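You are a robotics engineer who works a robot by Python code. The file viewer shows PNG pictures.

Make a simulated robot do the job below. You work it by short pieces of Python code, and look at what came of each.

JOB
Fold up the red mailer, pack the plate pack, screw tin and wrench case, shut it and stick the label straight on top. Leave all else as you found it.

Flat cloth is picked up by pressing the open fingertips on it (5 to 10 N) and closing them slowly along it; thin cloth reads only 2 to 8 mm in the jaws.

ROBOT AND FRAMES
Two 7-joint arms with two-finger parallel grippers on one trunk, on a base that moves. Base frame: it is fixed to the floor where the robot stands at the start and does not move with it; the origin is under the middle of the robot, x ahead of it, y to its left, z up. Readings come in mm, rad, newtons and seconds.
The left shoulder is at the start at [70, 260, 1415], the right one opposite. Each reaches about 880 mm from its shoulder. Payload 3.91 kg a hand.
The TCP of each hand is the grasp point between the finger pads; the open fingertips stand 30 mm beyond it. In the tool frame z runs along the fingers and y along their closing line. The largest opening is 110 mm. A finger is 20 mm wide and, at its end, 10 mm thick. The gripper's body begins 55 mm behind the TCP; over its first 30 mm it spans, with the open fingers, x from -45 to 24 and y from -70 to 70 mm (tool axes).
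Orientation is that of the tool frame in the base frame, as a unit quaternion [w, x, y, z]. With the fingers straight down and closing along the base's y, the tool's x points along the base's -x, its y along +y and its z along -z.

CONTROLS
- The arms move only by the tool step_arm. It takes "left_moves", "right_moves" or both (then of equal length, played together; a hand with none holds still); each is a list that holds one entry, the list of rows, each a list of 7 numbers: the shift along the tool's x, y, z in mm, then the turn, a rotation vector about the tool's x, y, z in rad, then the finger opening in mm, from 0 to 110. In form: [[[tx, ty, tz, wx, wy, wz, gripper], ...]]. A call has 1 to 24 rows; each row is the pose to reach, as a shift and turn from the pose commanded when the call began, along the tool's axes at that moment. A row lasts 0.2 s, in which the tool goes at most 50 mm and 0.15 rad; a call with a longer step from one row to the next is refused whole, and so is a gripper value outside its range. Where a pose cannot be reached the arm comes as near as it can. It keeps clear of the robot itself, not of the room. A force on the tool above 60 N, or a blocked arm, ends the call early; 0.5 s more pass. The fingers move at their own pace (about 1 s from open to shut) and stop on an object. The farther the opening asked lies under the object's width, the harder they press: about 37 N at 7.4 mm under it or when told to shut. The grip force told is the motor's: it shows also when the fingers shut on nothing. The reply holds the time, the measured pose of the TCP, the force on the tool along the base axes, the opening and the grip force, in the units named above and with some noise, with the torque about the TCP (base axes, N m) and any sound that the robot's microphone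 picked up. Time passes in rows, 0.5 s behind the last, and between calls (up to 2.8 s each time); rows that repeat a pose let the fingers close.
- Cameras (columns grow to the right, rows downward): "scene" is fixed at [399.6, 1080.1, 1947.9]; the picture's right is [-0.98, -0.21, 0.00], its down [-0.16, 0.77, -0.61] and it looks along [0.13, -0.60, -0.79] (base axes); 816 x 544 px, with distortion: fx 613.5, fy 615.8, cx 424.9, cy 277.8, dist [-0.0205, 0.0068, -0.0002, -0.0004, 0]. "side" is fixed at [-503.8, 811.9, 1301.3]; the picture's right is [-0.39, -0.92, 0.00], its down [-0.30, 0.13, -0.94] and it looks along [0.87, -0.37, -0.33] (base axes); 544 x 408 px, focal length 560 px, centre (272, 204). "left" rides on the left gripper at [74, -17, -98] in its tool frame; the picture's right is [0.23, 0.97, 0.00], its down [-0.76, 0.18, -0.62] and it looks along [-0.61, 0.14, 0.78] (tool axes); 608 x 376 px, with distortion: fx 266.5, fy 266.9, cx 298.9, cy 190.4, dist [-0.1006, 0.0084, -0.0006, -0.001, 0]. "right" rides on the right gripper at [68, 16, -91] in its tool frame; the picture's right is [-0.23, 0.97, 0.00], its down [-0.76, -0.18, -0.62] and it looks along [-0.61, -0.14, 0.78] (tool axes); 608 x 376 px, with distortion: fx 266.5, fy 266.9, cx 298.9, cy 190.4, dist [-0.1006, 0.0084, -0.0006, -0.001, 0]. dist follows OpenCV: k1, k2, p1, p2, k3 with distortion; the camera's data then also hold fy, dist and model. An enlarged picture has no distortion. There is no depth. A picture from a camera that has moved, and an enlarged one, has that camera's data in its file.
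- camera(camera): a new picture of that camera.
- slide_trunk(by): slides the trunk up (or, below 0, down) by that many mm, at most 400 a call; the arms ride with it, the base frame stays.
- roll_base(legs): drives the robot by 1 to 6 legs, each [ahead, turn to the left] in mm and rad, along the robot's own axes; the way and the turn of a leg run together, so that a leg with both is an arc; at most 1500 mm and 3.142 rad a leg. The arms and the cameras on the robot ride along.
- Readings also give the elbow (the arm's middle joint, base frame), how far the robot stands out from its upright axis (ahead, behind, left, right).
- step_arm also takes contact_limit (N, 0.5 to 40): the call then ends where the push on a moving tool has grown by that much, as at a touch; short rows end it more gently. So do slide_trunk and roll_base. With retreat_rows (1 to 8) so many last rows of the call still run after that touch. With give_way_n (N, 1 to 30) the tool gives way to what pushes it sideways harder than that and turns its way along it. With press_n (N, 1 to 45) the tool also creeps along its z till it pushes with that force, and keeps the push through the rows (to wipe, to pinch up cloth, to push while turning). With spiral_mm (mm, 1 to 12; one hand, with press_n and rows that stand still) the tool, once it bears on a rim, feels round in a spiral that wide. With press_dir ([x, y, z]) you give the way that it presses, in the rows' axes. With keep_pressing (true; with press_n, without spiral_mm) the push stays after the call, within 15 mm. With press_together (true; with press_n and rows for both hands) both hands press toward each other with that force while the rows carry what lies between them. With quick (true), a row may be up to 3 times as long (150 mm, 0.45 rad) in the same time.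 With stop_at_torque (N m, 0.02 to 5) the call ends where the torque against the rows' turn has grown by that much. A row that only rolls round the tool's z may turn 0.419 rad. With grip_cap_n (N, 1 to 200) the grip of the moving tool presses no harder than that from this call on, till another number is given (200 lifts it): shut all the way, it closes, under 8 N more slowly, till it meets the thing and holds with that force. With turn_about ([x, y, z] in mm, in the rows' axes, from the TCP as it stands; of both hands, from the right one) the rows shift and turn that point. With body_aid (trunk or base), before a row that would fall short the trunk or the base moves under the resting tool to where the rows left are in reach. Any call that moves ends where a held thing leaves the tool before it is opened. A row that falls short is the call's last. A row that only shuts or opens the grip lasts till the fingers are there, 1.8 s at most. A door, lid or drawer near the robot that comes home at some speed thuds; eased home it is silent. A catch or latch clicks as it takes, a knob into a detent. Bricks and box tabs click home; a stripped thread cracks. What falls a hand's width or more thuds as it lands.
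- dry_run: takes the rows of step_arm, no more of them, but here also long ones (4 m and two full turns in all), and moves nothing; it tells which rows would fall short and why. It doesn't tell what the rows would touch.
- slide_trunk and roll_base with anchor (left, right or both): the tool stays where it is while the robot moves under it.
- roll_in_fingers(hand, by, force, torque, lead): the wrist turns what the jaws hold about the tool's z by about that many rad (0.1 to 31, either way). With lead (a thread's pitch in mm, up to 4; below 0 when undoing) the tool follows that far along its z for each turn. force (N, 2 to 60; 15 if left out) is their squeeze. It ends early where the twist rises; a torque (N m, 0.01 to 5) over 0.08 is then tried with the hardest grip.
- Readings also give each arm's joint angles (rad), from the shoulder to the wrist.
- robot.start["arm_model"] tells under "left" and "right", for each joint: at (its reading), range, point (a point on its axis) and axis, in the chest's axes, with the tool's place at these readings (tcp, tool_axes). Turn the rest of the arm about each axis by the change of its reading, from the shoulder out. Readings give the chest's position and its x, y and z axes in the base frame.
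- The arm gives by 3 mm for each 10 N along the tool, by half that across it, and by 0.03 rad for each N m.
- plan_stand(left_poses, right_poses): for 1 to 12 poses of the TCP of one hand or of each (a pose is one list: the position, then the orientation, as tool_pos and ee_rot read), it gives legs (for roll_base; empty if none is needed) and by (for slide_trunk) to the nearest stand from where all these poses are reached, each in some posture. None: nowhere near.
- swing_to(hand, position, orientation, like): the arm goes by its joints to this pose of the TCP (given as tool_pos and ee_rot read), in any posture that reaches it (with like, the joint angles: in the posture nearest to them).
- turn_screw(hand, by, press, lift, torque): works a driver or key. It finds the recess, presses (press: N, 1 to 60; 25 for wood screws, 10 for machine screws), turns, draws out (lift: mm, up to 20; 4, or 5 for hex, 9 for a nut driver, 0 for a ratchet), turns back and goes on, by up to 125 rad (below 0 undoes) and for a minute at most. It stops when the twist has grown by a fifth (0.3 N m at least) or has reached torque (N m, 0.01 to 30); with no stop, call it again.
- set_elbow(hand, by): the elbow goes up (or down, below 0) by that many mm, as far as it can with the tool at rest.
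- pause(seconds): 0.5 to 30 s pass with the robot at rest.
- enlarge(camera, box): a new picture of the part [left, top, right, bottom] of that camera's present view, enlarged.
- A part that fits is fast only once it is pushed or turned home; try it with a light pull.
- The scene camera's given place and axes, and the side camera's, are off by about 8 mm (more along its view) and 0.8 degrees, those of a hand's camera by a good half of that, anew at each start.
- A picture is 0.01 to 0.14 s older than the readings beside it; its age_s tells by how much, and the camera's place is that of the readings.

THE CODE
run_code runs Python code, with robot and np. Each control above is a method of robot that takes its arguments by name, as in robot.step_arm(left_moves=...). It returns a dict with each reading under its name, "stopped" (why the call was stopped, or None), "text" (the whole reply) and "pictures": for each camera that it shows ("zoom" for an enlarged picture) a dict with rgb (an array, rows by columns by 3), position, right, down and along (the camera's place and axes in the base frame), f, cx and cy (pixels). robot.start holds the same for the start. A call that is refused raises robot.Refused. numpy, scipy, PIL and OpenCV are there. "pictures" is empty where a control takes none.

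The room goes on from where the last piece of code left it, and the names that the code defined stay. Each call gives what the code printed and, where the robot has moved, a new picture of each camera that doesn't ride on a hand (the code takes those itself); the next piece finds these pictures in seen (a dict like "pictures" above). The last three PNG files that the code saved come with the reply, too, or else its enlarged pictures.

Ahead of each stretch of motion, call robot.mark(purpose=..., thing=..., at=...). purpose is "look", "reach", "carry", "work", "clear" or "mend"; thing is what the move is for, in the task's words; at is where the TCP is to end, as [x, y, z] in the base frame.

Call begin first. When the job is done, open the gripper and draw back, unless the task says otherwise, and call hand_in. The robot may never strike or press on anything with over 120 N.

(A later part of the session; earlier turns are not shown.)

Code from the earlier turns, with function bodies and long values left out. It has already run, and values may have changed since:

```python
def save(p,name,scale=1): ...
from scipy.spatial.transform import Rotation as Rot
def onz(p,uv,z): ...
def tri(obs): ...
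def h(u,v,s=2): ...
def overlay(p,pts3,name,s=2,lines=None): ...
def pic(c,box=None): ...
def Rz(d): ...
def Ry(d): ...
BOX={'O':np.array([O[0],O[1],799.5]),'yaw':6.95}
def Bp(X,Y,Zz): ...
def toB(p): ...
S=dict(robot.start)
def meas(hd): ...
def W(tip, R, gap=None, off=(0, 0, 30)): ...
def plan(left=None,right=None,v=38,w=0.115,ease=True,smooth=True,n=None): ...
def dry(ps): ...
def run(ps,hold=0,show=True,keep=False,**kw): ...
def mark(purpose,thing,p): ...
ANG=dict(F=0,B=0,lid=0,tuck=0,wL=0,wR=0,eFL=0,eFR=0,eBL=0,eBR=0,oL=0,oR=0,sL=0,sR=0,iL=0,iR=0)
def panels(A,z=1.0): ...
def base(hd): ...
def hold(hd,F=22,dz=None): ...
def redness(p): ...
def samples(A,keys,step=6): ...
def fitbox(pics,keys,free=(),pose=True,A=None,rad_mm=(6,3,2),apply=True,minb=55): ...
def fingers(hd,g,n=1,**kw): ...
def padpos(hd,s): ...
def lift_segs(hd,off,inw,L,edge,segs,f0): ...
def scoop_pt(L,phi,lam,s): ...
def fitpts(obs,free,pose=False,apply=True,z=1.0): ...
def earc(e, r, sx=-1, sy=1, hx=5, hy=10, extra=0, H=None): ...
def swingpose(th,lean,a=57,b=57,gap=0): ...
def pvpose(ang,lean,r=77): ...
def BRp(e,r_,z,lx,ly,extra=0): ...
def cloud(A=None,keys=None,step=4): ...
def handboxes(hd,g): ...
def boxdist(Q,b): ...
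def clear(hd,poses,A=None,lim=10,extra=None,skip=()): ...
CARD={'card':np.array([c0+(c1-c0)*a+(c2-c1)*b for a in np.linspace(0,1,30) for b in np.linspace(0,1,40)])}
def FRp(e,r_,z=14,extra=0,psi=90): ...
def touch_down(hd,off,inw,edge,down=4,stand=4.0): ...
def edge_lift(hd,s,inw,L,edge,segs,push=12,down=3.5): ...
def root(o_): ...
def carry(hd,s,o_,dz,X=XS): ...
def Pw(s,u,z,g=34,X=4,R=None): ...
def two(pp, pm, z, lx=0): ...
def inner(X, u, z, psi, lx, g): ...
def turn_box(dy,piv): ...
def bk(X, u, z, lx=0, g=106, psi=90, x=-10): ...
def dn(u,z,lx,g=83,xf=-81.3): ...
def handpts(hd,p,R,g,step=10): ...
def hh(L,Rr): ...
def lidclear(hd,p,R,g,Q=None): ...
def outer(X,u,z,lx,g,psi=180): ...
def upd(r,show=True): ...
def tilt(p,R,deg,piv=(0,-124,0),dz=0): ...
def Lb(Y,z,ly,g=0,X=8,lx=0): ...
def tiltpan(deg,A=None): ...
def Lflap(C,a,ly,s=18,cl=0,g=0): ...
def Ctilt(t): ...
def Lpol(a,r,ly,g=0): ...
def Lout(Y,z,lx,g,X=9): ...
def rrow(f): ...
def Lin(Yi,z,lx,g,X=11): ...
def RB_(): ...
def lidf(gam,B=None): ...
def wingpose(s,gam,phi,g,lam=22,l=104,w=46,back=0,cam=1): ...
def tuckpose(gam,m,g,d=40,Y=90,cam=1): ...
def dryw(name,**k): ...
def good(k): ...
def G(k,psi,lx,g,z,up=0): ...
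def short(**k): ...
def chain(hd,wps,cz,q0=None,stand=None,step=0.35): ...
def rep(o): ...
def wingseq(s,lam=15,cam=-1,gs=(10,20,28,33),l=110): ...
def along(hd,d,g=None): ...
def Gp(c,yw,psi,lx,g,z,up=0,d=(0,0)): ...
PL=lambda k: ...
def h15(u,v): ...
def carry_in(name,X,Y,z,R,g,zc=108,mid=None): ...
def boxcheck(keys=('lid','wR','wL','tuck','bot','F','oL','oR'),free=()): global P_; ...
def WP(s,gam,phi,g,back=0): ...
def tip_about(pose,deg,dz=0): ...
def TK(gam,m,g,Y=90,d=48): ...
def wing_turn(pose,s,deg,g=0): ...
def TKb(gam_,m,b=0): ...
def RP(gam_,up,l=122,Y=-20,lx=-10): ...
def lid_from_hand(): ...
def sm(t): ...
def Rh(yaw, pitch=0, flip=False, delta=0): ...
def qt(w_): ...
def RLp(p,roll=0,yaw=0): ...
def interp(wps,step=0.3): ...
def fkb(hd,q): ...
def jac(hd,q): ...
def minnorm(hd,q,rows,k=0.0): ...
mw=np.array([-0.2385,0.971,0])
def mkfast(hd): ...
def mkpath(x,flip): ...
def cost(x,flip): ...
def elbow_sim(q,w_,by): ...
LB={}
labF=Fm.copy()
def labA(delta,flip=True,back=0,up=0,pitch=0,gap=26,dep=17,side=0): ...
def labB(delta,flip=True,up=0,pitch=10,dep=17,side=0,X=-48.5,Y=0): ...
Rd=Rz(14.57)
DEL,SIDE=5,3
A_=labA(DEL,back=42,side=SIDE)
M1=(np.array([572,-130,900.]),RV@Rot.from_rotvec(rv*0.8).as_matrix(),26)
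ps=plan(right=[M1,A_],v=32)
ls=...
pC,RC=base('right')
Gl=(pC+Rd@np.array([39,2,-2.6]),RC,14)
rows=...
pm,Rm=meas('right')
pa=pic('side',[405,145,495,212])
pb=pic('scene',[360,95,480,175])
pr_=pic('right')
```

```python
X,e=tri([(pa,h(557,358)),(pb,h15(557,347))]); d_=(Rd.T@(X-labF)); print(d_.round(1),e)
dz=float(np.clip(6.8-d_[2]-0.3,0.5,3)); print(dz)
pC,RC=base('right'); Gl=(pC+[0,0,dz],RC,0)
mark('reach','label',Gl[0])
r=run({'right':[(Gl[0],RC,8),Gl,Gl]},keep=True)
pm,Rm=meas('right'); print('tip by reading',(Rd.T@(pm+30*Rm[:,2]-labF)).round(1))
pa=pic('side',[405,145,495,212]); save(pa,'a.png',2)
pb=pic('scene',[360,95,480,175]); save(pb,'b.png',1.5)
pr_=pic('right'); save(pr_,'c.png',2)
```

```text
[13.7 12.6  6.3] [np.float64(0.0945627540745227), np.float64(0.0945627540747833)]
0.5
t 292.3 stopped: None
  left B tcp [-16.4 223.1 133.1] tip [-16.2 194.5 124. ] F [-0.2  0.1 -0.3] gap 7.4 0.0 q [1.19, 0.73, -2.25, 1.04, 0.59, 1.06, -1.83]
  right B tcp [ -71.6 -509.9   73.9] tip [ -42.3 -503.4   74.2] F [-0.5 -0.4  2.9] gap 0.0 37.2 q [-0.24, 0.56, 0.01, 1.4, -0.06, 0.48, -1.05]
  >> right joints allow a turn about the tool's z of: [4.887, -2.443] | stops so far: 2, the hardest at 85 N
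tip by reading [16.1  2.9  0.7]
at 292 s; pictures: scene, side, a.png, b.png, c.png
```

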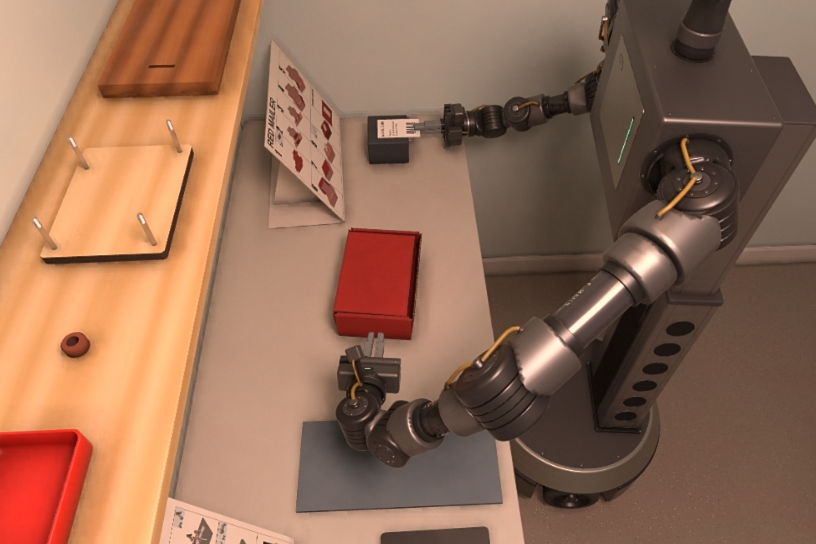

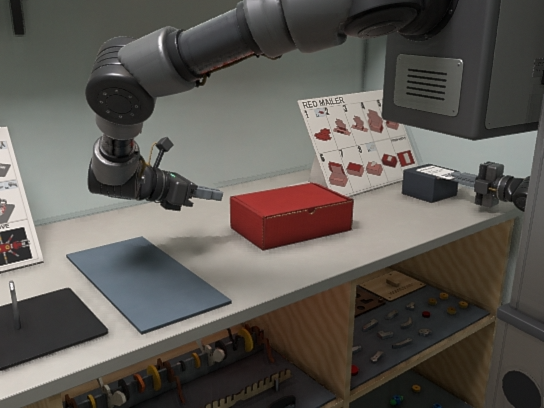

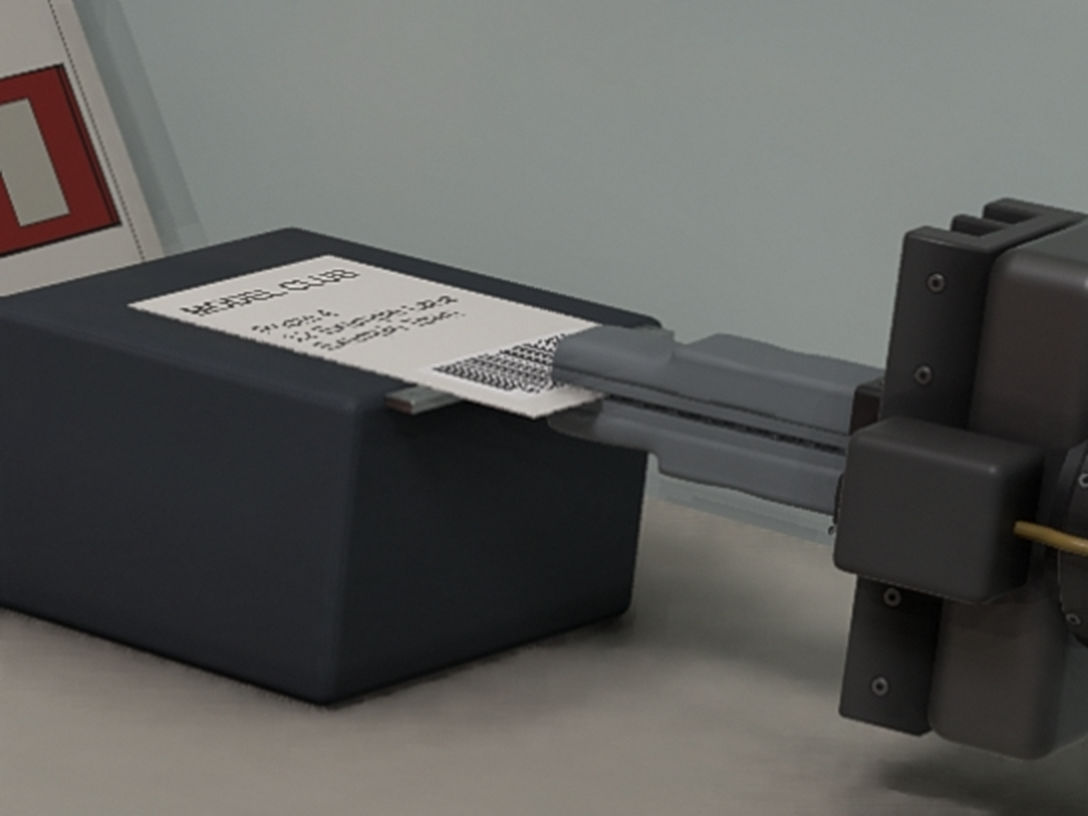

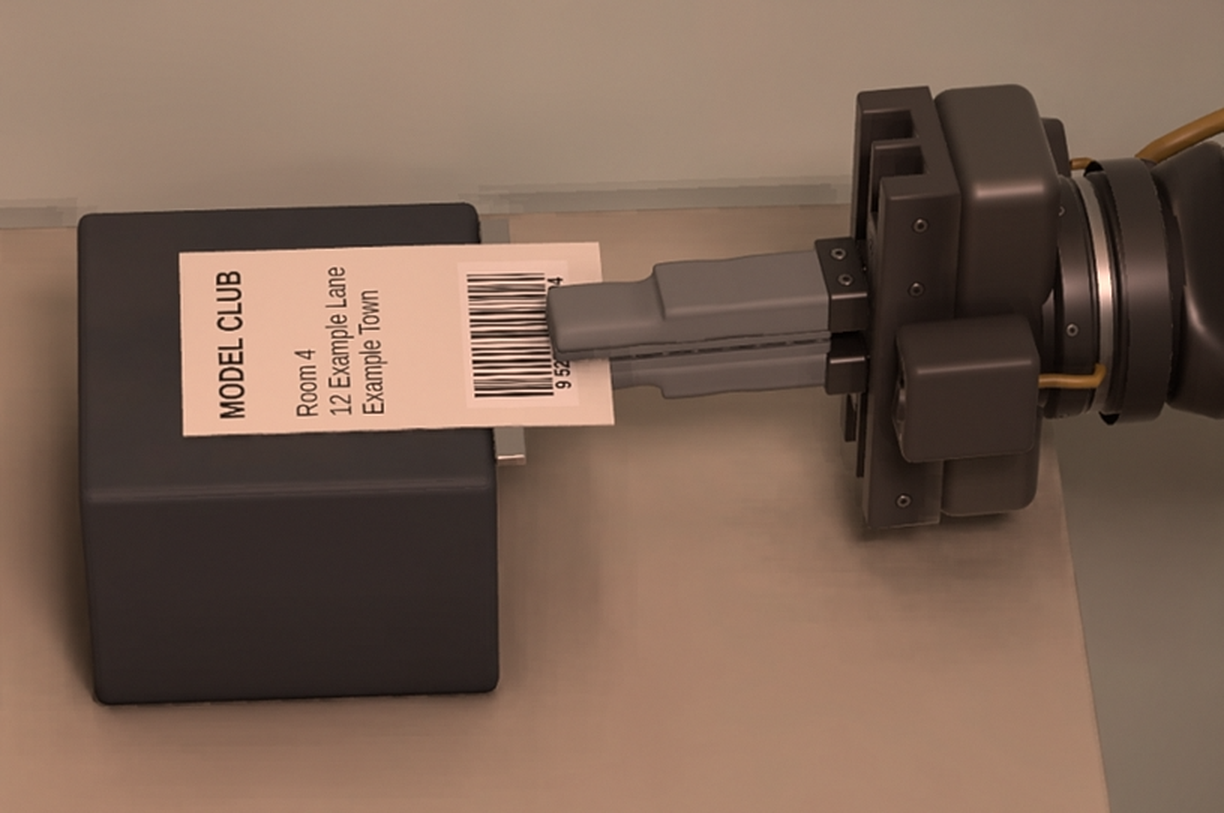

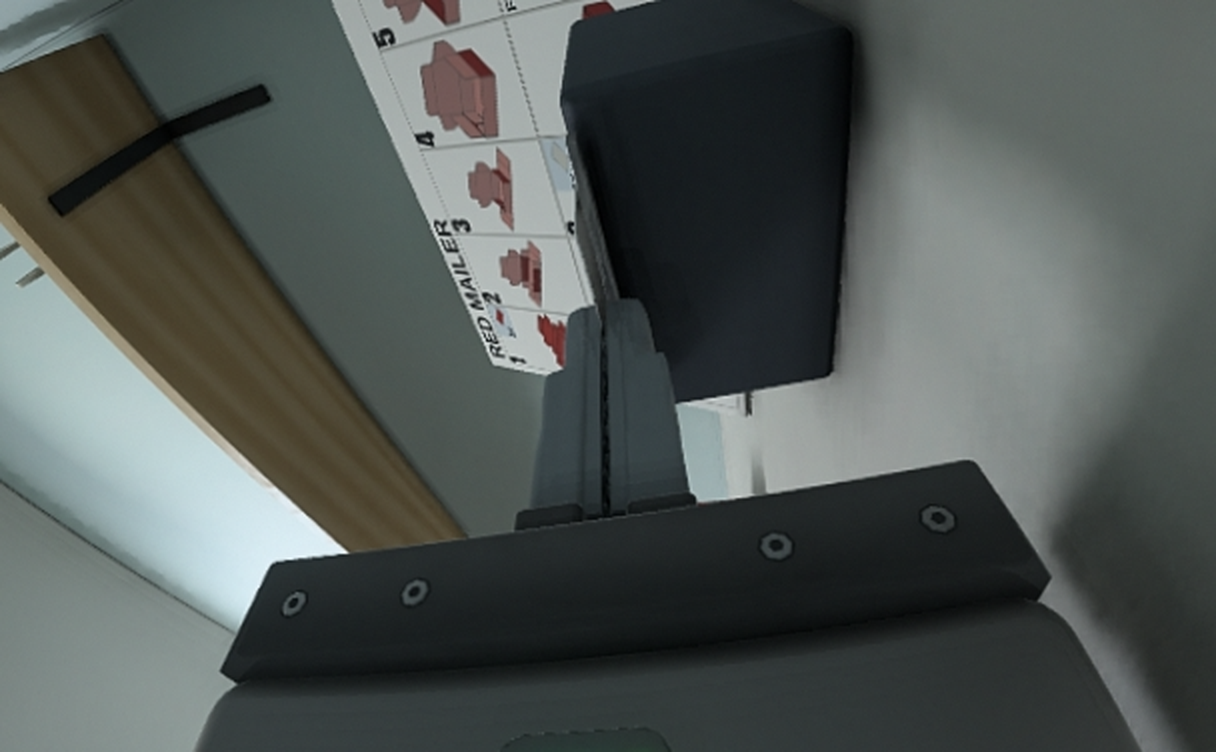

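```python
pC,RC=base('right'); GRIP=(meas('right'),{k:v.copy() for k,v in LB.items()})
rows=[(pC+Rd@np.array(d_),RC,0) for d_ in([-2,0,2],[-6,0,4.5],[-10,0,8],[-14,0,12],[-18,0,16],[-22,1,21],[-25,3,27])]
mark('carry','label',rows[-1][0])
r=run({'right':rows},keep=True,contact_limit=14)
pa=pic('side',[405,135,505,210]); save(pa,'a.png',2)
pb=pic('scene',[360,90,480,170]); save(pb,'b.png',1.5)
pr_=pic('right'); save(pr_,'c.png',2)
```

```text
t 294.4 stopped: None
  left B tcp [-16.2 222.9 133.2] tip [-16.  194.4 124.1] F [-0.5  0.6 -0.4] gap 7.4 0.0 q [1.19, 0.73, -2.25, 1.04, 0.59, 1.06, -1.83]
  right B tcp [ -95.8 -510.9   97.5] tip [ -66.5 -504.6   97.5] F [ 0.8 -0.1  0.4] gap 0.0 37.2 q [-0.35, 0.58, 0.06, 1.56, -0.04, 0.42, -1.02]
  >> right joints allow a turn about the tool's z of: [4.712, -2.269] | stops so far: 2, the hardest at 85 N
at 294 s; pictures: scene, side, a.png, b.png, c.png
```

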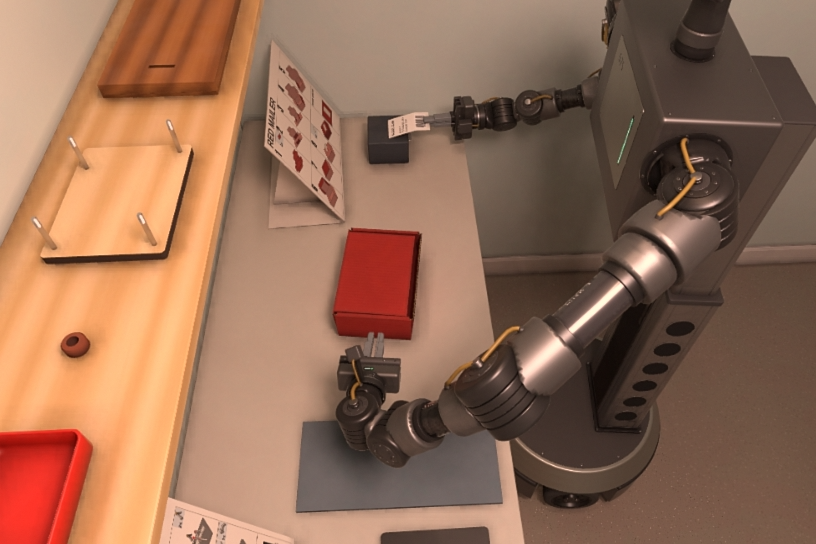

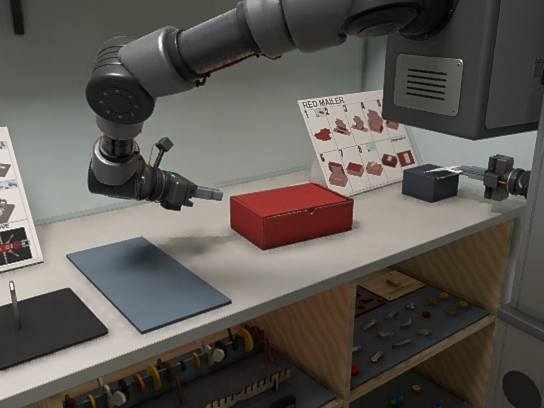

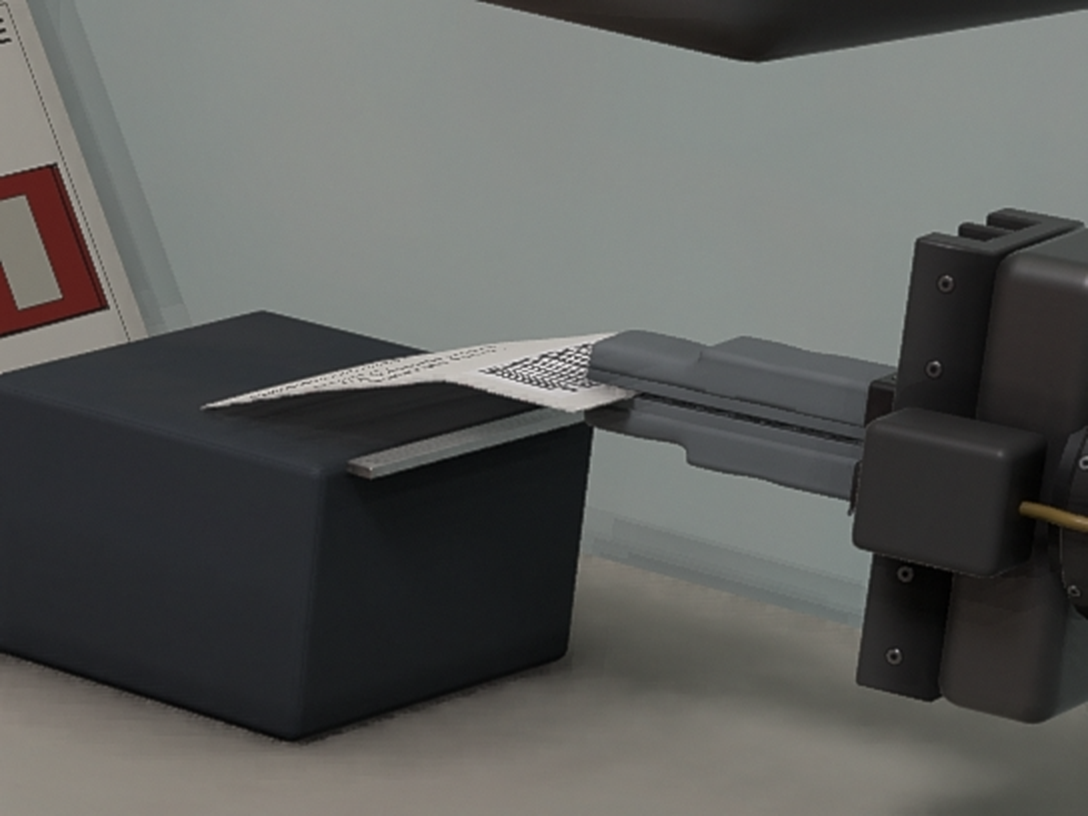

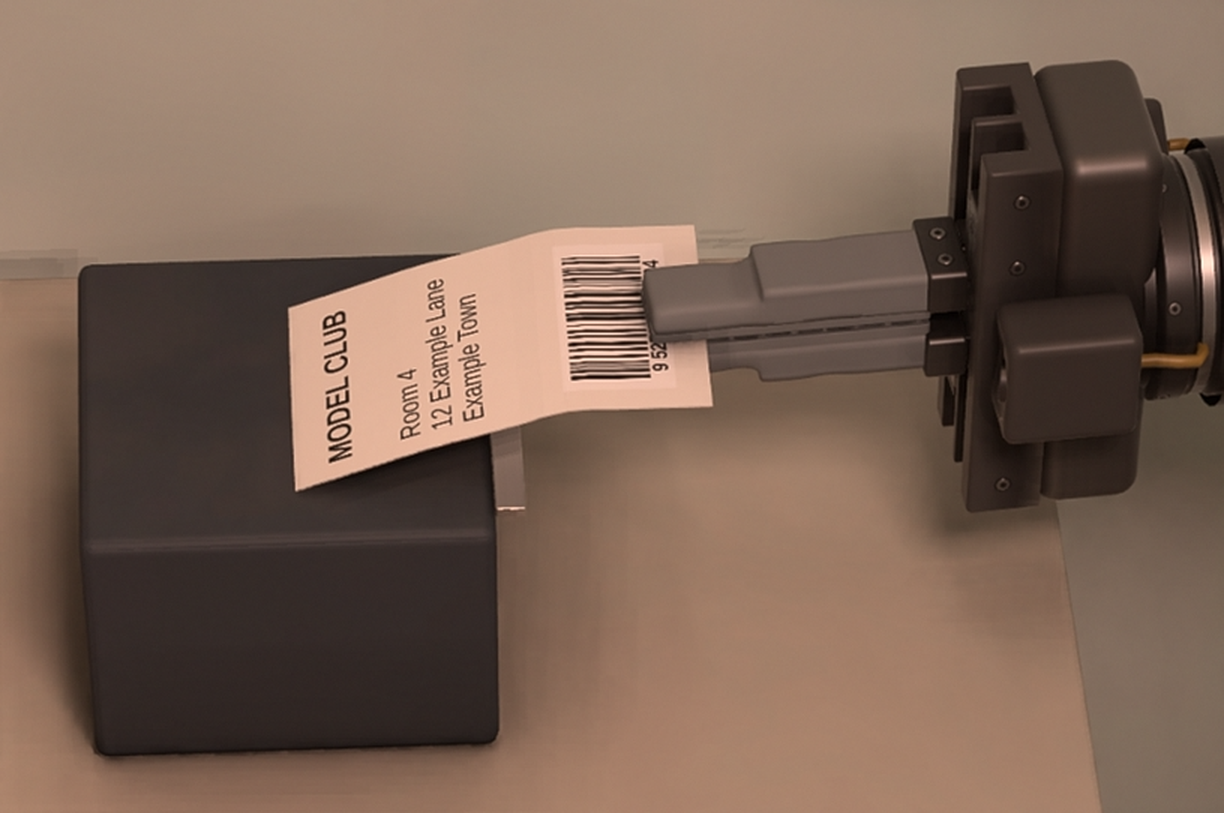

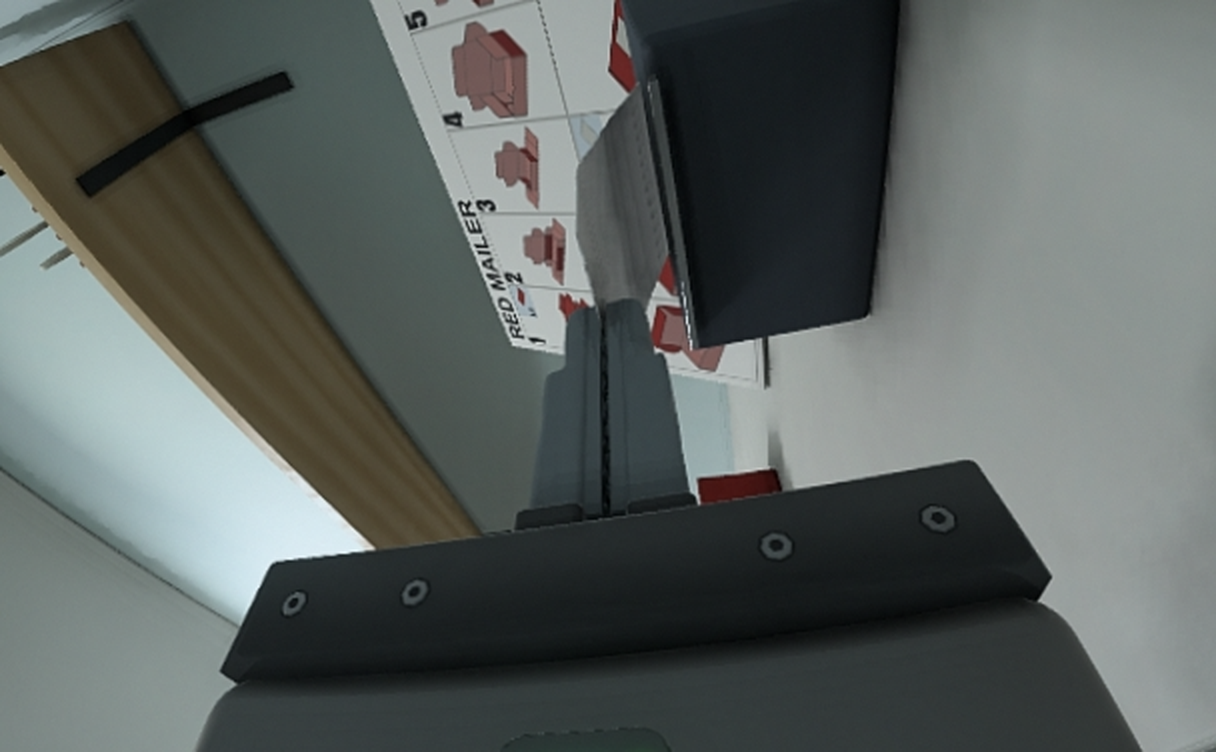

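```python
p1=pic('side',[225,150,365,255]); p2=pic('scene',[310,205,460,345])
ANG['lid']=95.5
x=fitbox([p1,p2],['lid','bot','F','oL','oR','B'],free=('B','F'),rad_mm=(5,3,2),apply=True); print(BOX)
Pn=panels(ANG); ls=[Pn[k] for k in('F','lid','oL','oR','B')]
overlay(p2,{},'a.png',2,lines=ls)
pm,Rm=meas('right')
for k,(a,b) in {'fL':((567,412),(712,406)),'hL':((444,380),(565,411)),'bL':((202,408),(295,491))}.items():
    X,e=tri([(pa,h(*a)),(pb,h15(*b))]); print(k,(Rd.T@(X-labF)).round(1),np.round(e,2),'tool',(Rm.T@(X-pm)).round(1))
(pg,Rg_),L0=GRIP; LT={k:Rg_.T@(v-pg) for k,v in L0.items()}; print(LT)
```

```text
fit dX -1.4 dY -0.2 dyaw -0.18 {'B': np.float64(84.8), 'F': np.float64(87.0)} n [241, 263] mad 0.68
{'O': array([647.8, 269.8, 800.4]), 'yaw': np.float64(7.5165410373047585)}
fL [-25.   42.7  25.1] [0.8 0.8] tool [-39.4  -1.1  16.7]
hL [13.1 40.1 23.8] [0.1 0.1] tool [-33.2   0.2  54.3]
bL [84.5 39.9  0.3] [0.1 0.1] tool [-26.5  23.7 125.5]
{'fL': array([-35.9,   0.8,  17.4]), 'fR': array([38.7,  0.3, 10. ]), 'bL': array([-25.5,   0.6, 130.8]), 'bR': array([ 50.2,   0.6, 123.5]), 'lipL': array([-46.3,   0.4,  43.2])}
at 294 s; pictures: a.png
```

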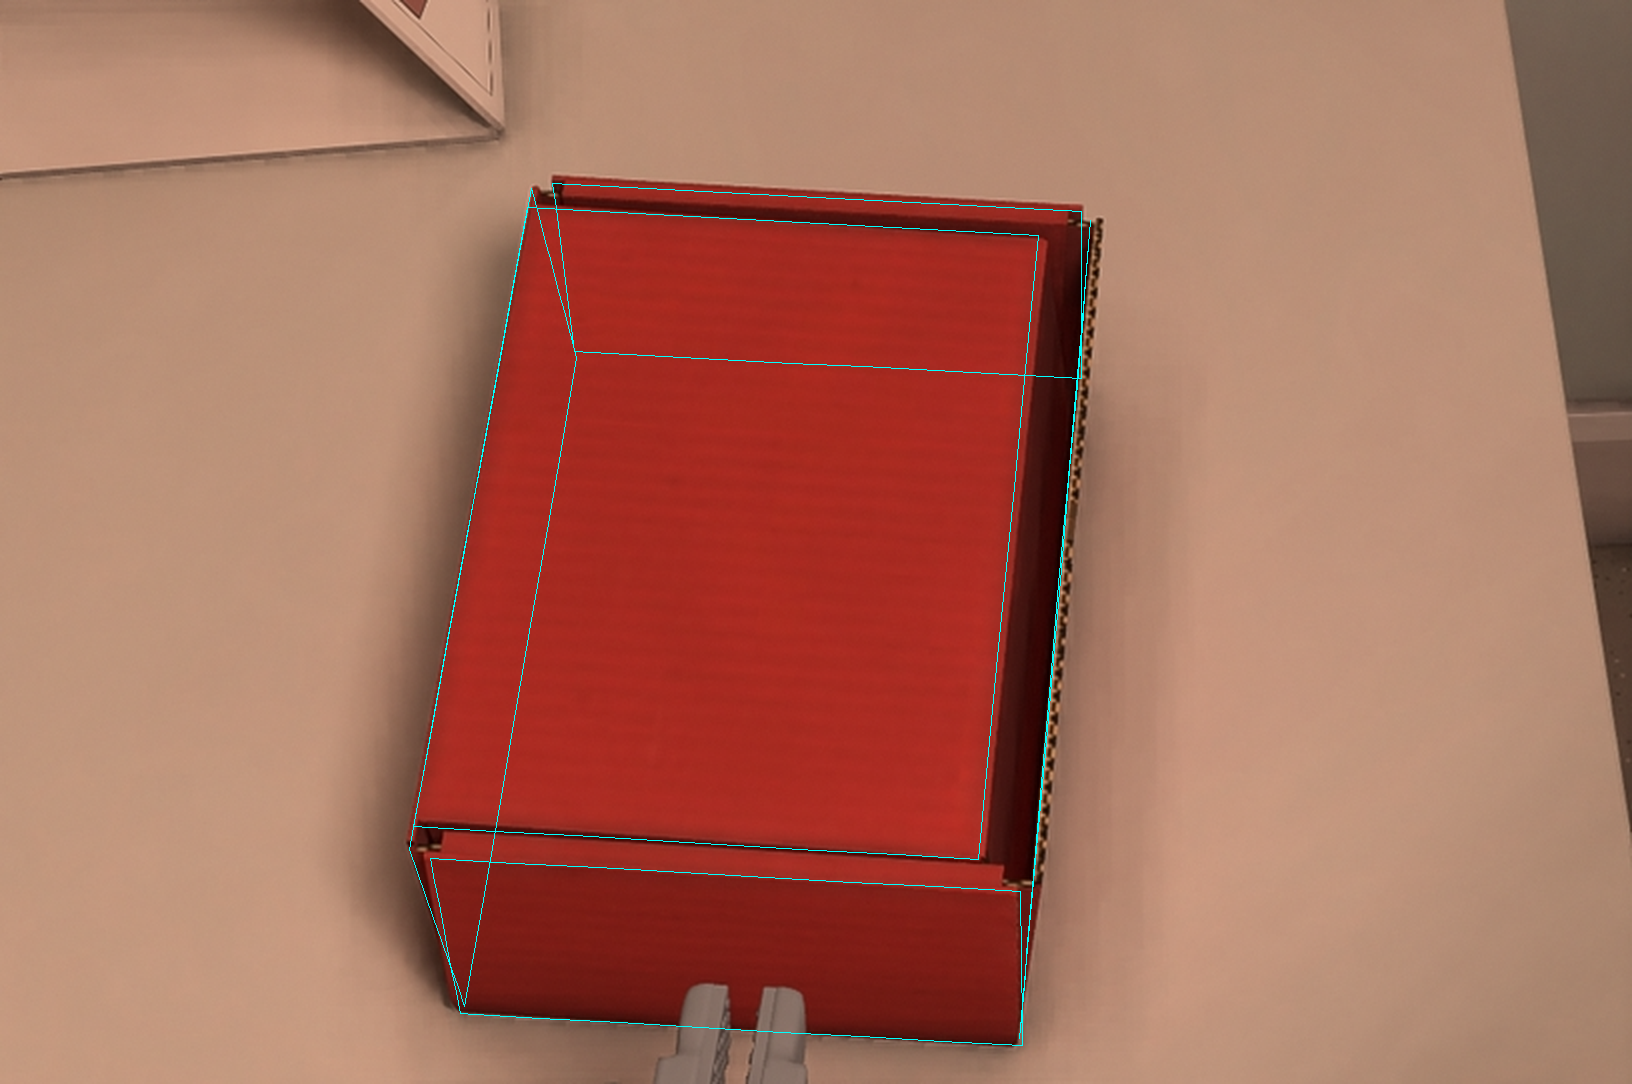

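```python
Ft=(LT['fL']+LT['fR'])/2; ex=(LT['bL']+LT['bR'])/2-Ft; ex[1]=0; ex/=np.linalg.norm(ex); ez=np.array([0,-1.,0]); RLt=np.c_[ex,np.cross(ez,ex),ez]
def labpose(Xf,Y,Zf,pitch,g=0,dyaw=0):
    R=Rz(BOX['yaw']+dyaw)@Ry(pitch)@RLt.T; return (Bp(Xf,Y,Zf)-R@Ft,R,g)
pC,RC=base('right'); HV=labpose(-48,0,150,4)
rv=Rot.from_matrix(RC.T@HV[1]).as_rotvec()
wps=[(pC+[-2,12,45],RC,0),(np.array([603,-100,972.]),RC@Rot.from_rotvec(rv*0.3).as_matrix(),0),(np.array([592,100,968.]),RC@Rot.from_rotvec(rv*0.8).as_matrix(),0),HV]
ps=plan(right=wps,v=34); rows=ps['right']
clear('right',rows,lim=30,extra={**CARD})
print(HV[0].round(),len(rows),short(right=rows+[labpose(-49,0,110,6),labpose(-50,0,93,6),labpose(-50,0,90,6),labpose(-90,0,92,6)]))
print([round(hh(base('left')+(8,),w_)[0]) for w_ in rows[-3:]])
```

```text
right near: nothing
[587. 262. 952.] 17 ok
[224, 199, 179]
at 294 s; pictures: scene, side
```

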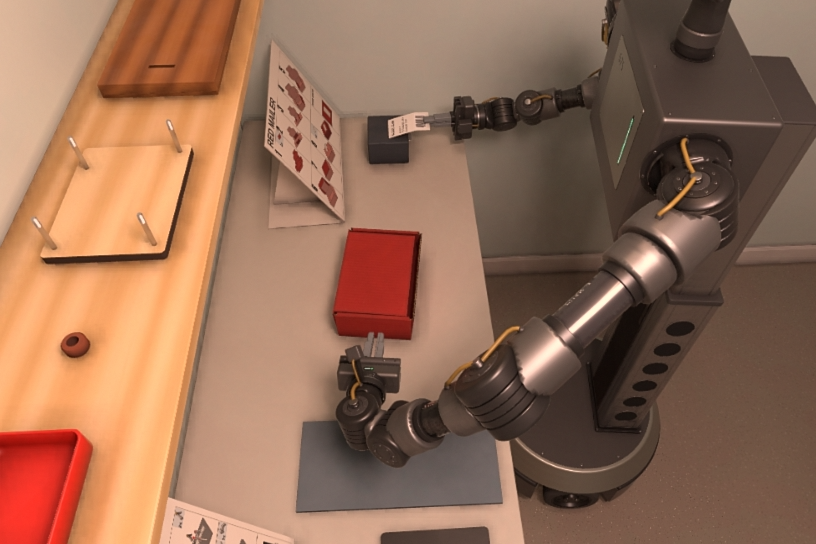

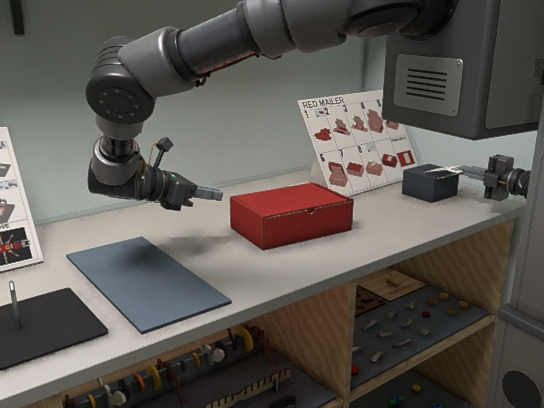

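```python
HV=labpose(-48,0,163,3); wps[-1]=HV; wps[2]=(wps[2][0]+[0,0,4],wps[2][1],0)
ps=plan(right=wps,v=34)
mark('carry','label',labpose(-50,0,92,6)[0])
r=run(ps,keep=True)
print(S['right_elbow'])
p1=pic('side',[245,135,385,240]); save(p1,'a.png',2)
p2=pic('scene',[315,205,480,315]); save(p2,'b.png',1.5)
p3=pic('left'); save(p3,'c.png',2)
```

```text
t 299.6 stopped: None
  left B tcp [-15.2 223.3 133. ] tip [-14.9 194.7 123.9] F [-0.3 -0.1 -0.5] gap 7.4 0.0 q [1.19, 0.73, -2.25, 1.04, 0.59, 1.06, -1.83]
  right B tcp [-60.3   1.  165.2] tip [-30.5   4.1 163.7] F [-0.1 -0.1  0.3] gap 0.0 37.3 q [0.14, -0.12, -1.12, 1.54, 1.05, -0.18, -1.65]
  >> right joints allow a turn about the tool's z of: [0.0, -1.571] | stops so far: 2, the hardest at 85 N
[258.5, -22.4, 964.6]
at 300 s; pictures: scene, side, a.png, b.png, c.png
```

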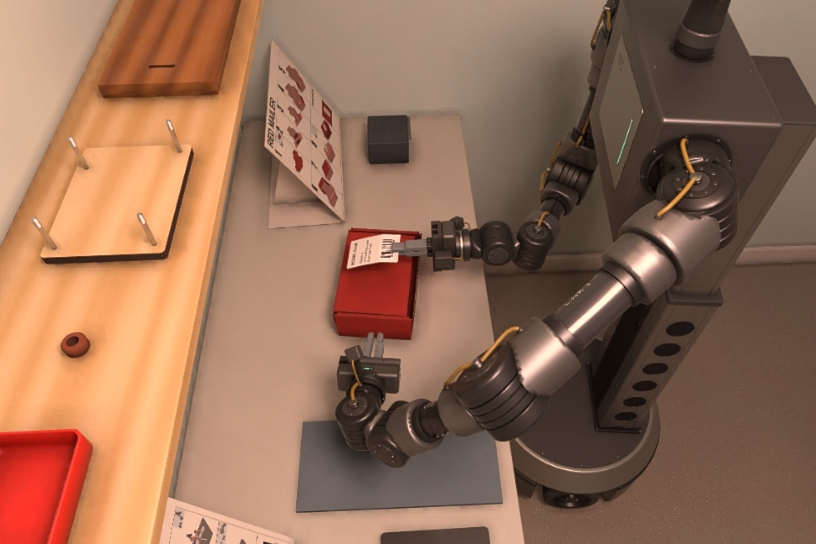

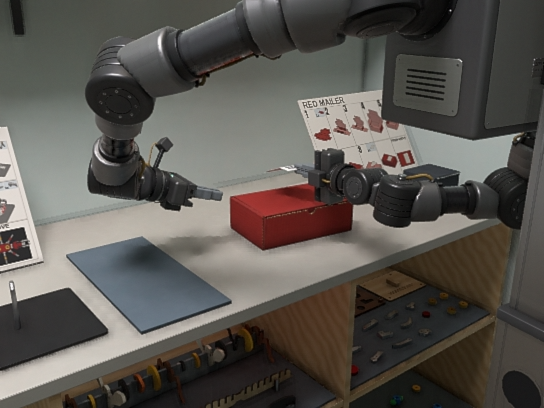

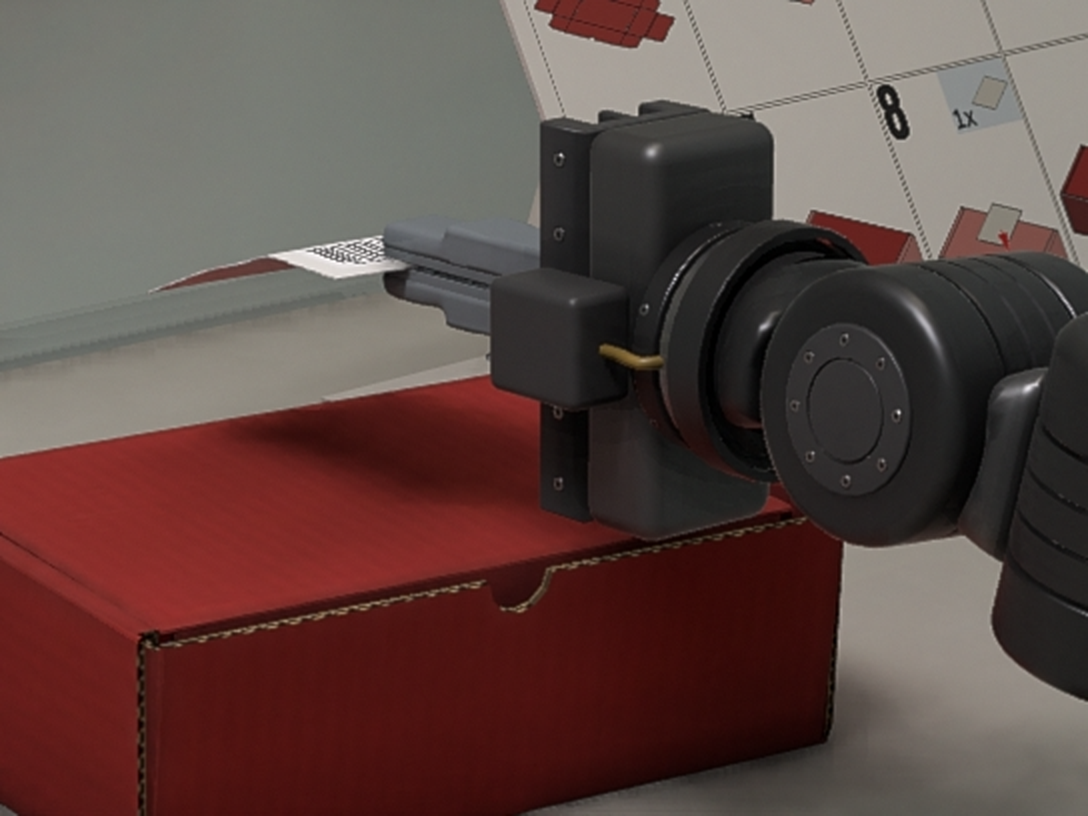

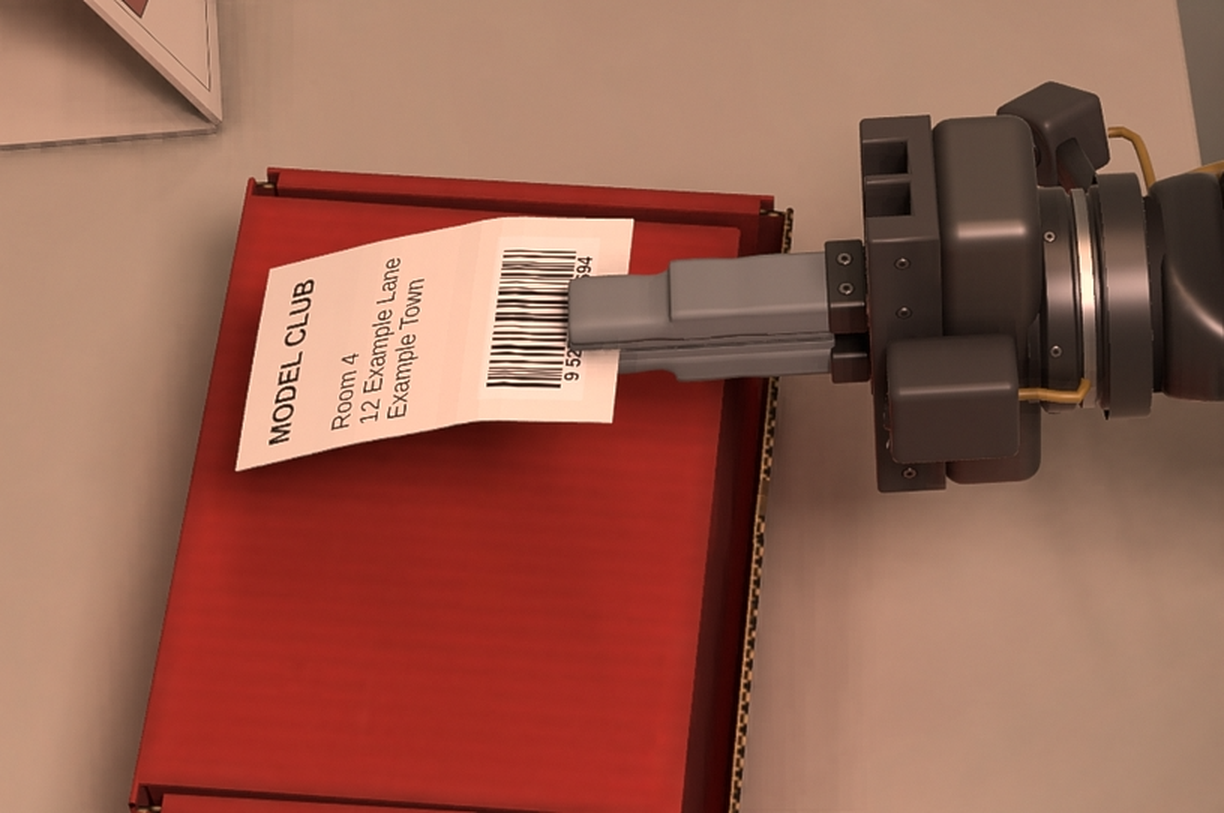

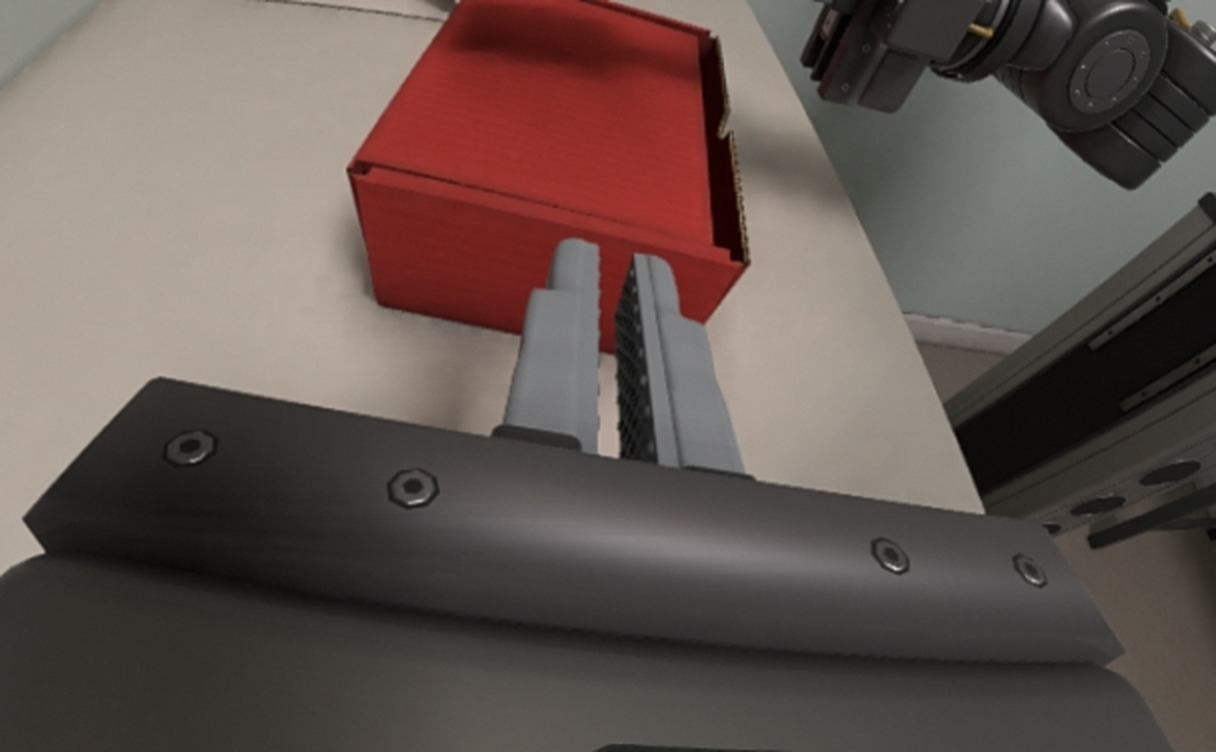

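```python
Z={}
for k,(a,b) in {'fL':((333,278),(612,423)),'hL':((269,255),(470,421)),'bL':((148,291),(235.5,471))}.items():
    X,e=tri([(p1,h(*a)),(p2,h15(*b))]); Z[k]=X; print(k,toB(X).round(1),np.round(e,2))
for k,b,z_ in(('fR',(633,219),'fL'),('hR',(494,217),'hL'),('bR',(269.5,269),'bL')):
    X=np.ravel(onz(p2,h15(*b),Z[z_][2])); Z[k]=X; print(k,toB(X).round(1))
for a,b in(('fL','fR'),('bL','bR')):
    d=toB(Z[a])-toB(Z[b]); print('edge yaw',np.degrees(np.arctan2(-d[0],d[1])).round(2),np.linalg.norm(d).round(1))
# lid's edges in the same picture
for nm_,a,b in(('back',(133,786),(252,197)),('front',(682,810),(739,229)),('right',(252,197),(739,229))):
    A1,B1=[toB(np.ravel(onz(p2,h15(*u),880))) for u in(a,b)]; print(nm_,A1.round(1),B1.round(1))
pm,Rm=meas('right'); print('by reading',toB(pm+Rm@Ft).round(1),(RB_().T@Rm@RLt).round(3),'meas-cmd',(RB_().T@(pm-HV[0])).round(1))
```

```text
fL [-45.7  38.8 164. ] [0.5 0.5]
hL [ -5.8  36.8 160.5] [0.4 0.4]
bL [ 62.8  38.2 133. ] [0.1 0.1]
fR [-45.2 -38.  164. ]
hR [ -4.5 -39.  160.5]
bR [ 63.3 -38.3 133. ]
edge yaw 0.41 76.7
edge yaw 0.41 76.5
back [ 86.8 112.   79.6] [  83.7 -113.5   79.6]
front [-69.9 109.8  79.6] [ -70.3 -110.6   79.6]
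right [  83.7 -113.5   79.6] [ -70.3 -110.6   79.6]
by reading [-46.5   1.  164. ] [[ 1. -0.  0.]
 [ 0.  1.  0.]
 [-0. -0.  1.]] meas-cmd [1.5 0.9 1. ]
at 300 s; pictures: none, as the robot has not moved
```

```python
err=np.array([2.5,0.4+0.5,1.0])   # label as seen minus commanded (box axes)
def LP(Xf,Zf,p,g=0): return labpose(Xf-err[0],-err[1],Zf-err[2],p,g,-0.6)
tab=[(-45,158,3),(-44.5,147,3.2),(-44,134,3.5),(-43.7,122,3.8),(-43.5,113,4),(-45.5,107,5),(-47.2,102,6.2),(-48.2,97.5,7.3),(-48.6,95,8)]
Rrows=[LP(*t_) for t_ in tab]; n=12; Rrows+= [Rrows[-1]]*(n-len(Rrows))
PP_=45
hov=W((46,-7,106),RLp(PP_),8)
Lrows=plan(left=[W((20,110,135),RLp(32),8),W((43,20,122),RLp(42),8),hov],n=n)['left']
print(len(Lrows),[np.round(toB(w_[0]+30*w_[1][:,2])).tolist() for w_ in Lrows])
clear('left',Lrows+[W((46,-7,85),RLp(PP_),8)],lim=20,extra=CARD); clear('right',Rrows,lim=12)
print([round(hh(a,b)[0]) for a,b in zip(Lrows,Rrows)])
dry({'left':Lrows,'right':Rrows})
```

```text
12 [[-8.0, 184.0, 128.0], [-2.0, 170.0, 131.0], [4.0, 154.0, 133.0], [11.0, 135.0, 135.0], [18.0, 116.0, 135.0], [25.0, 95.0, 134.0], [31.0, 73.0, 132.0], [36.0, 52.0, 129.0], [41.0, 33.0, 125.0], [44.0, 17.0, 121.0], [45.0, 3.0, 113.0], [46.0, -7.0, 106.0]]
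left near: fing-lid -0@12
right near: fing-lid 3@8, fing-tuck 3@8, fing-F 5@8
[169, 155, 139, 123, 107, 92, 81, 73, 69, 66, 65, 65]
dry(12 rows): every row is in reach
at 300 s; pictures: scene, side
```

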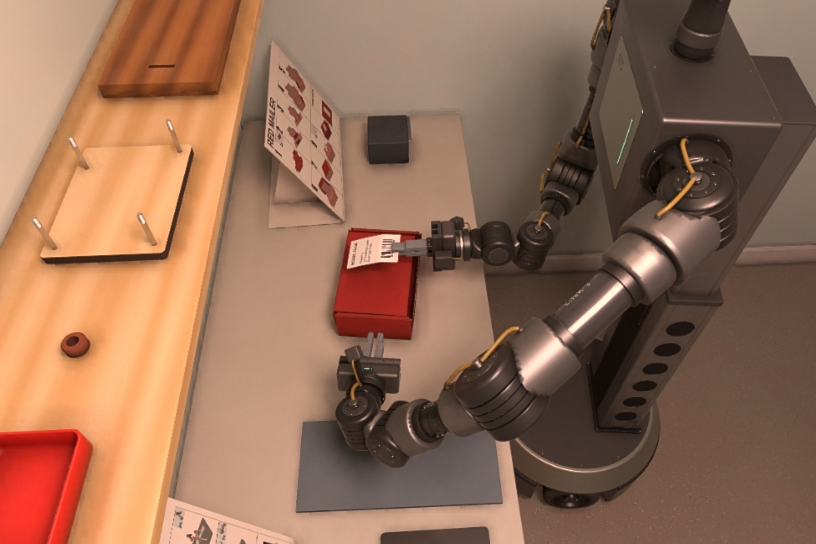

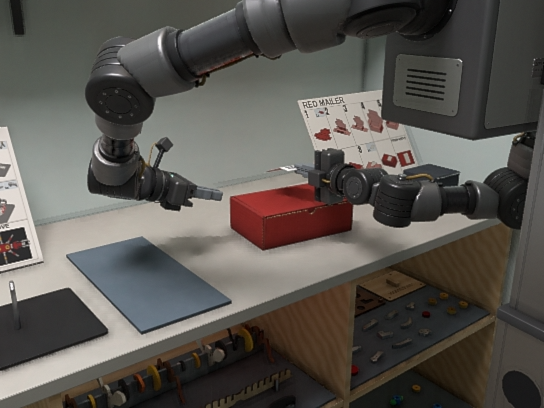

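```python
T_=np.array([(-45.5,164,3)]+tab); idx=np.interp(np.arange(1,13),[0,4,12],[0,4.0,9])
Rrows=[LP(*[np.interp(i,np.arange(len(T_)),T_[:,k]) for k in range(3)]) for i in idx]
print([round(np.interp(i,np.arange(len(T_)),T_[:,1])) for i in idx])
mark('carry','label',Rrows[-1][0])
r=run({'left':Lrows,'right':Rrows},keep=True)
p1=pic('side',[235,150,365,247]); save(p1,'a.png',2)
p2=pic('scene',[315,215,480,325]); save(p2,'b.png',1.5)
p3=pic('left'); save(p3,'c.png',2)
pm,Rm=meas('right'); print('by reading',toB(pm+Rm@Ft).round(1))
```

```text
[158, 147, 134, 122, 116, 112, 108, 104, 101, 99, 97, 95]
t 302.7 stopped: None
  left B tcp [ 46.6  12.1 127.4] tip [ 46.6  -9.1 106.2] F [-0.4 -0.5  0.6] gap 7.4 0.0 q [1.43, 0.3, -2.22, 1.17, -0.16, 0.52, -1.95]
  right B tcp [-64.4   1.8  96. ] tip [-34.8   4.5  91.9] F [-0.4 -0.  -0.1] gap 0.0 36.9 q [0.18, -0.12, -1.2, 1.31, 1.11, -0.21, -1.43]
  >> left joints allow a turn about the tool's z of: [1.222, -6.109] | right joints allow a turn about the tool's z of: [0.0, -1.745] | stops so far: 2, the hardest at 85 N
by reading [-50.8   1.7  93.6]
at 303 s; pictures: scene, side, a.png, b.png, c.png
```

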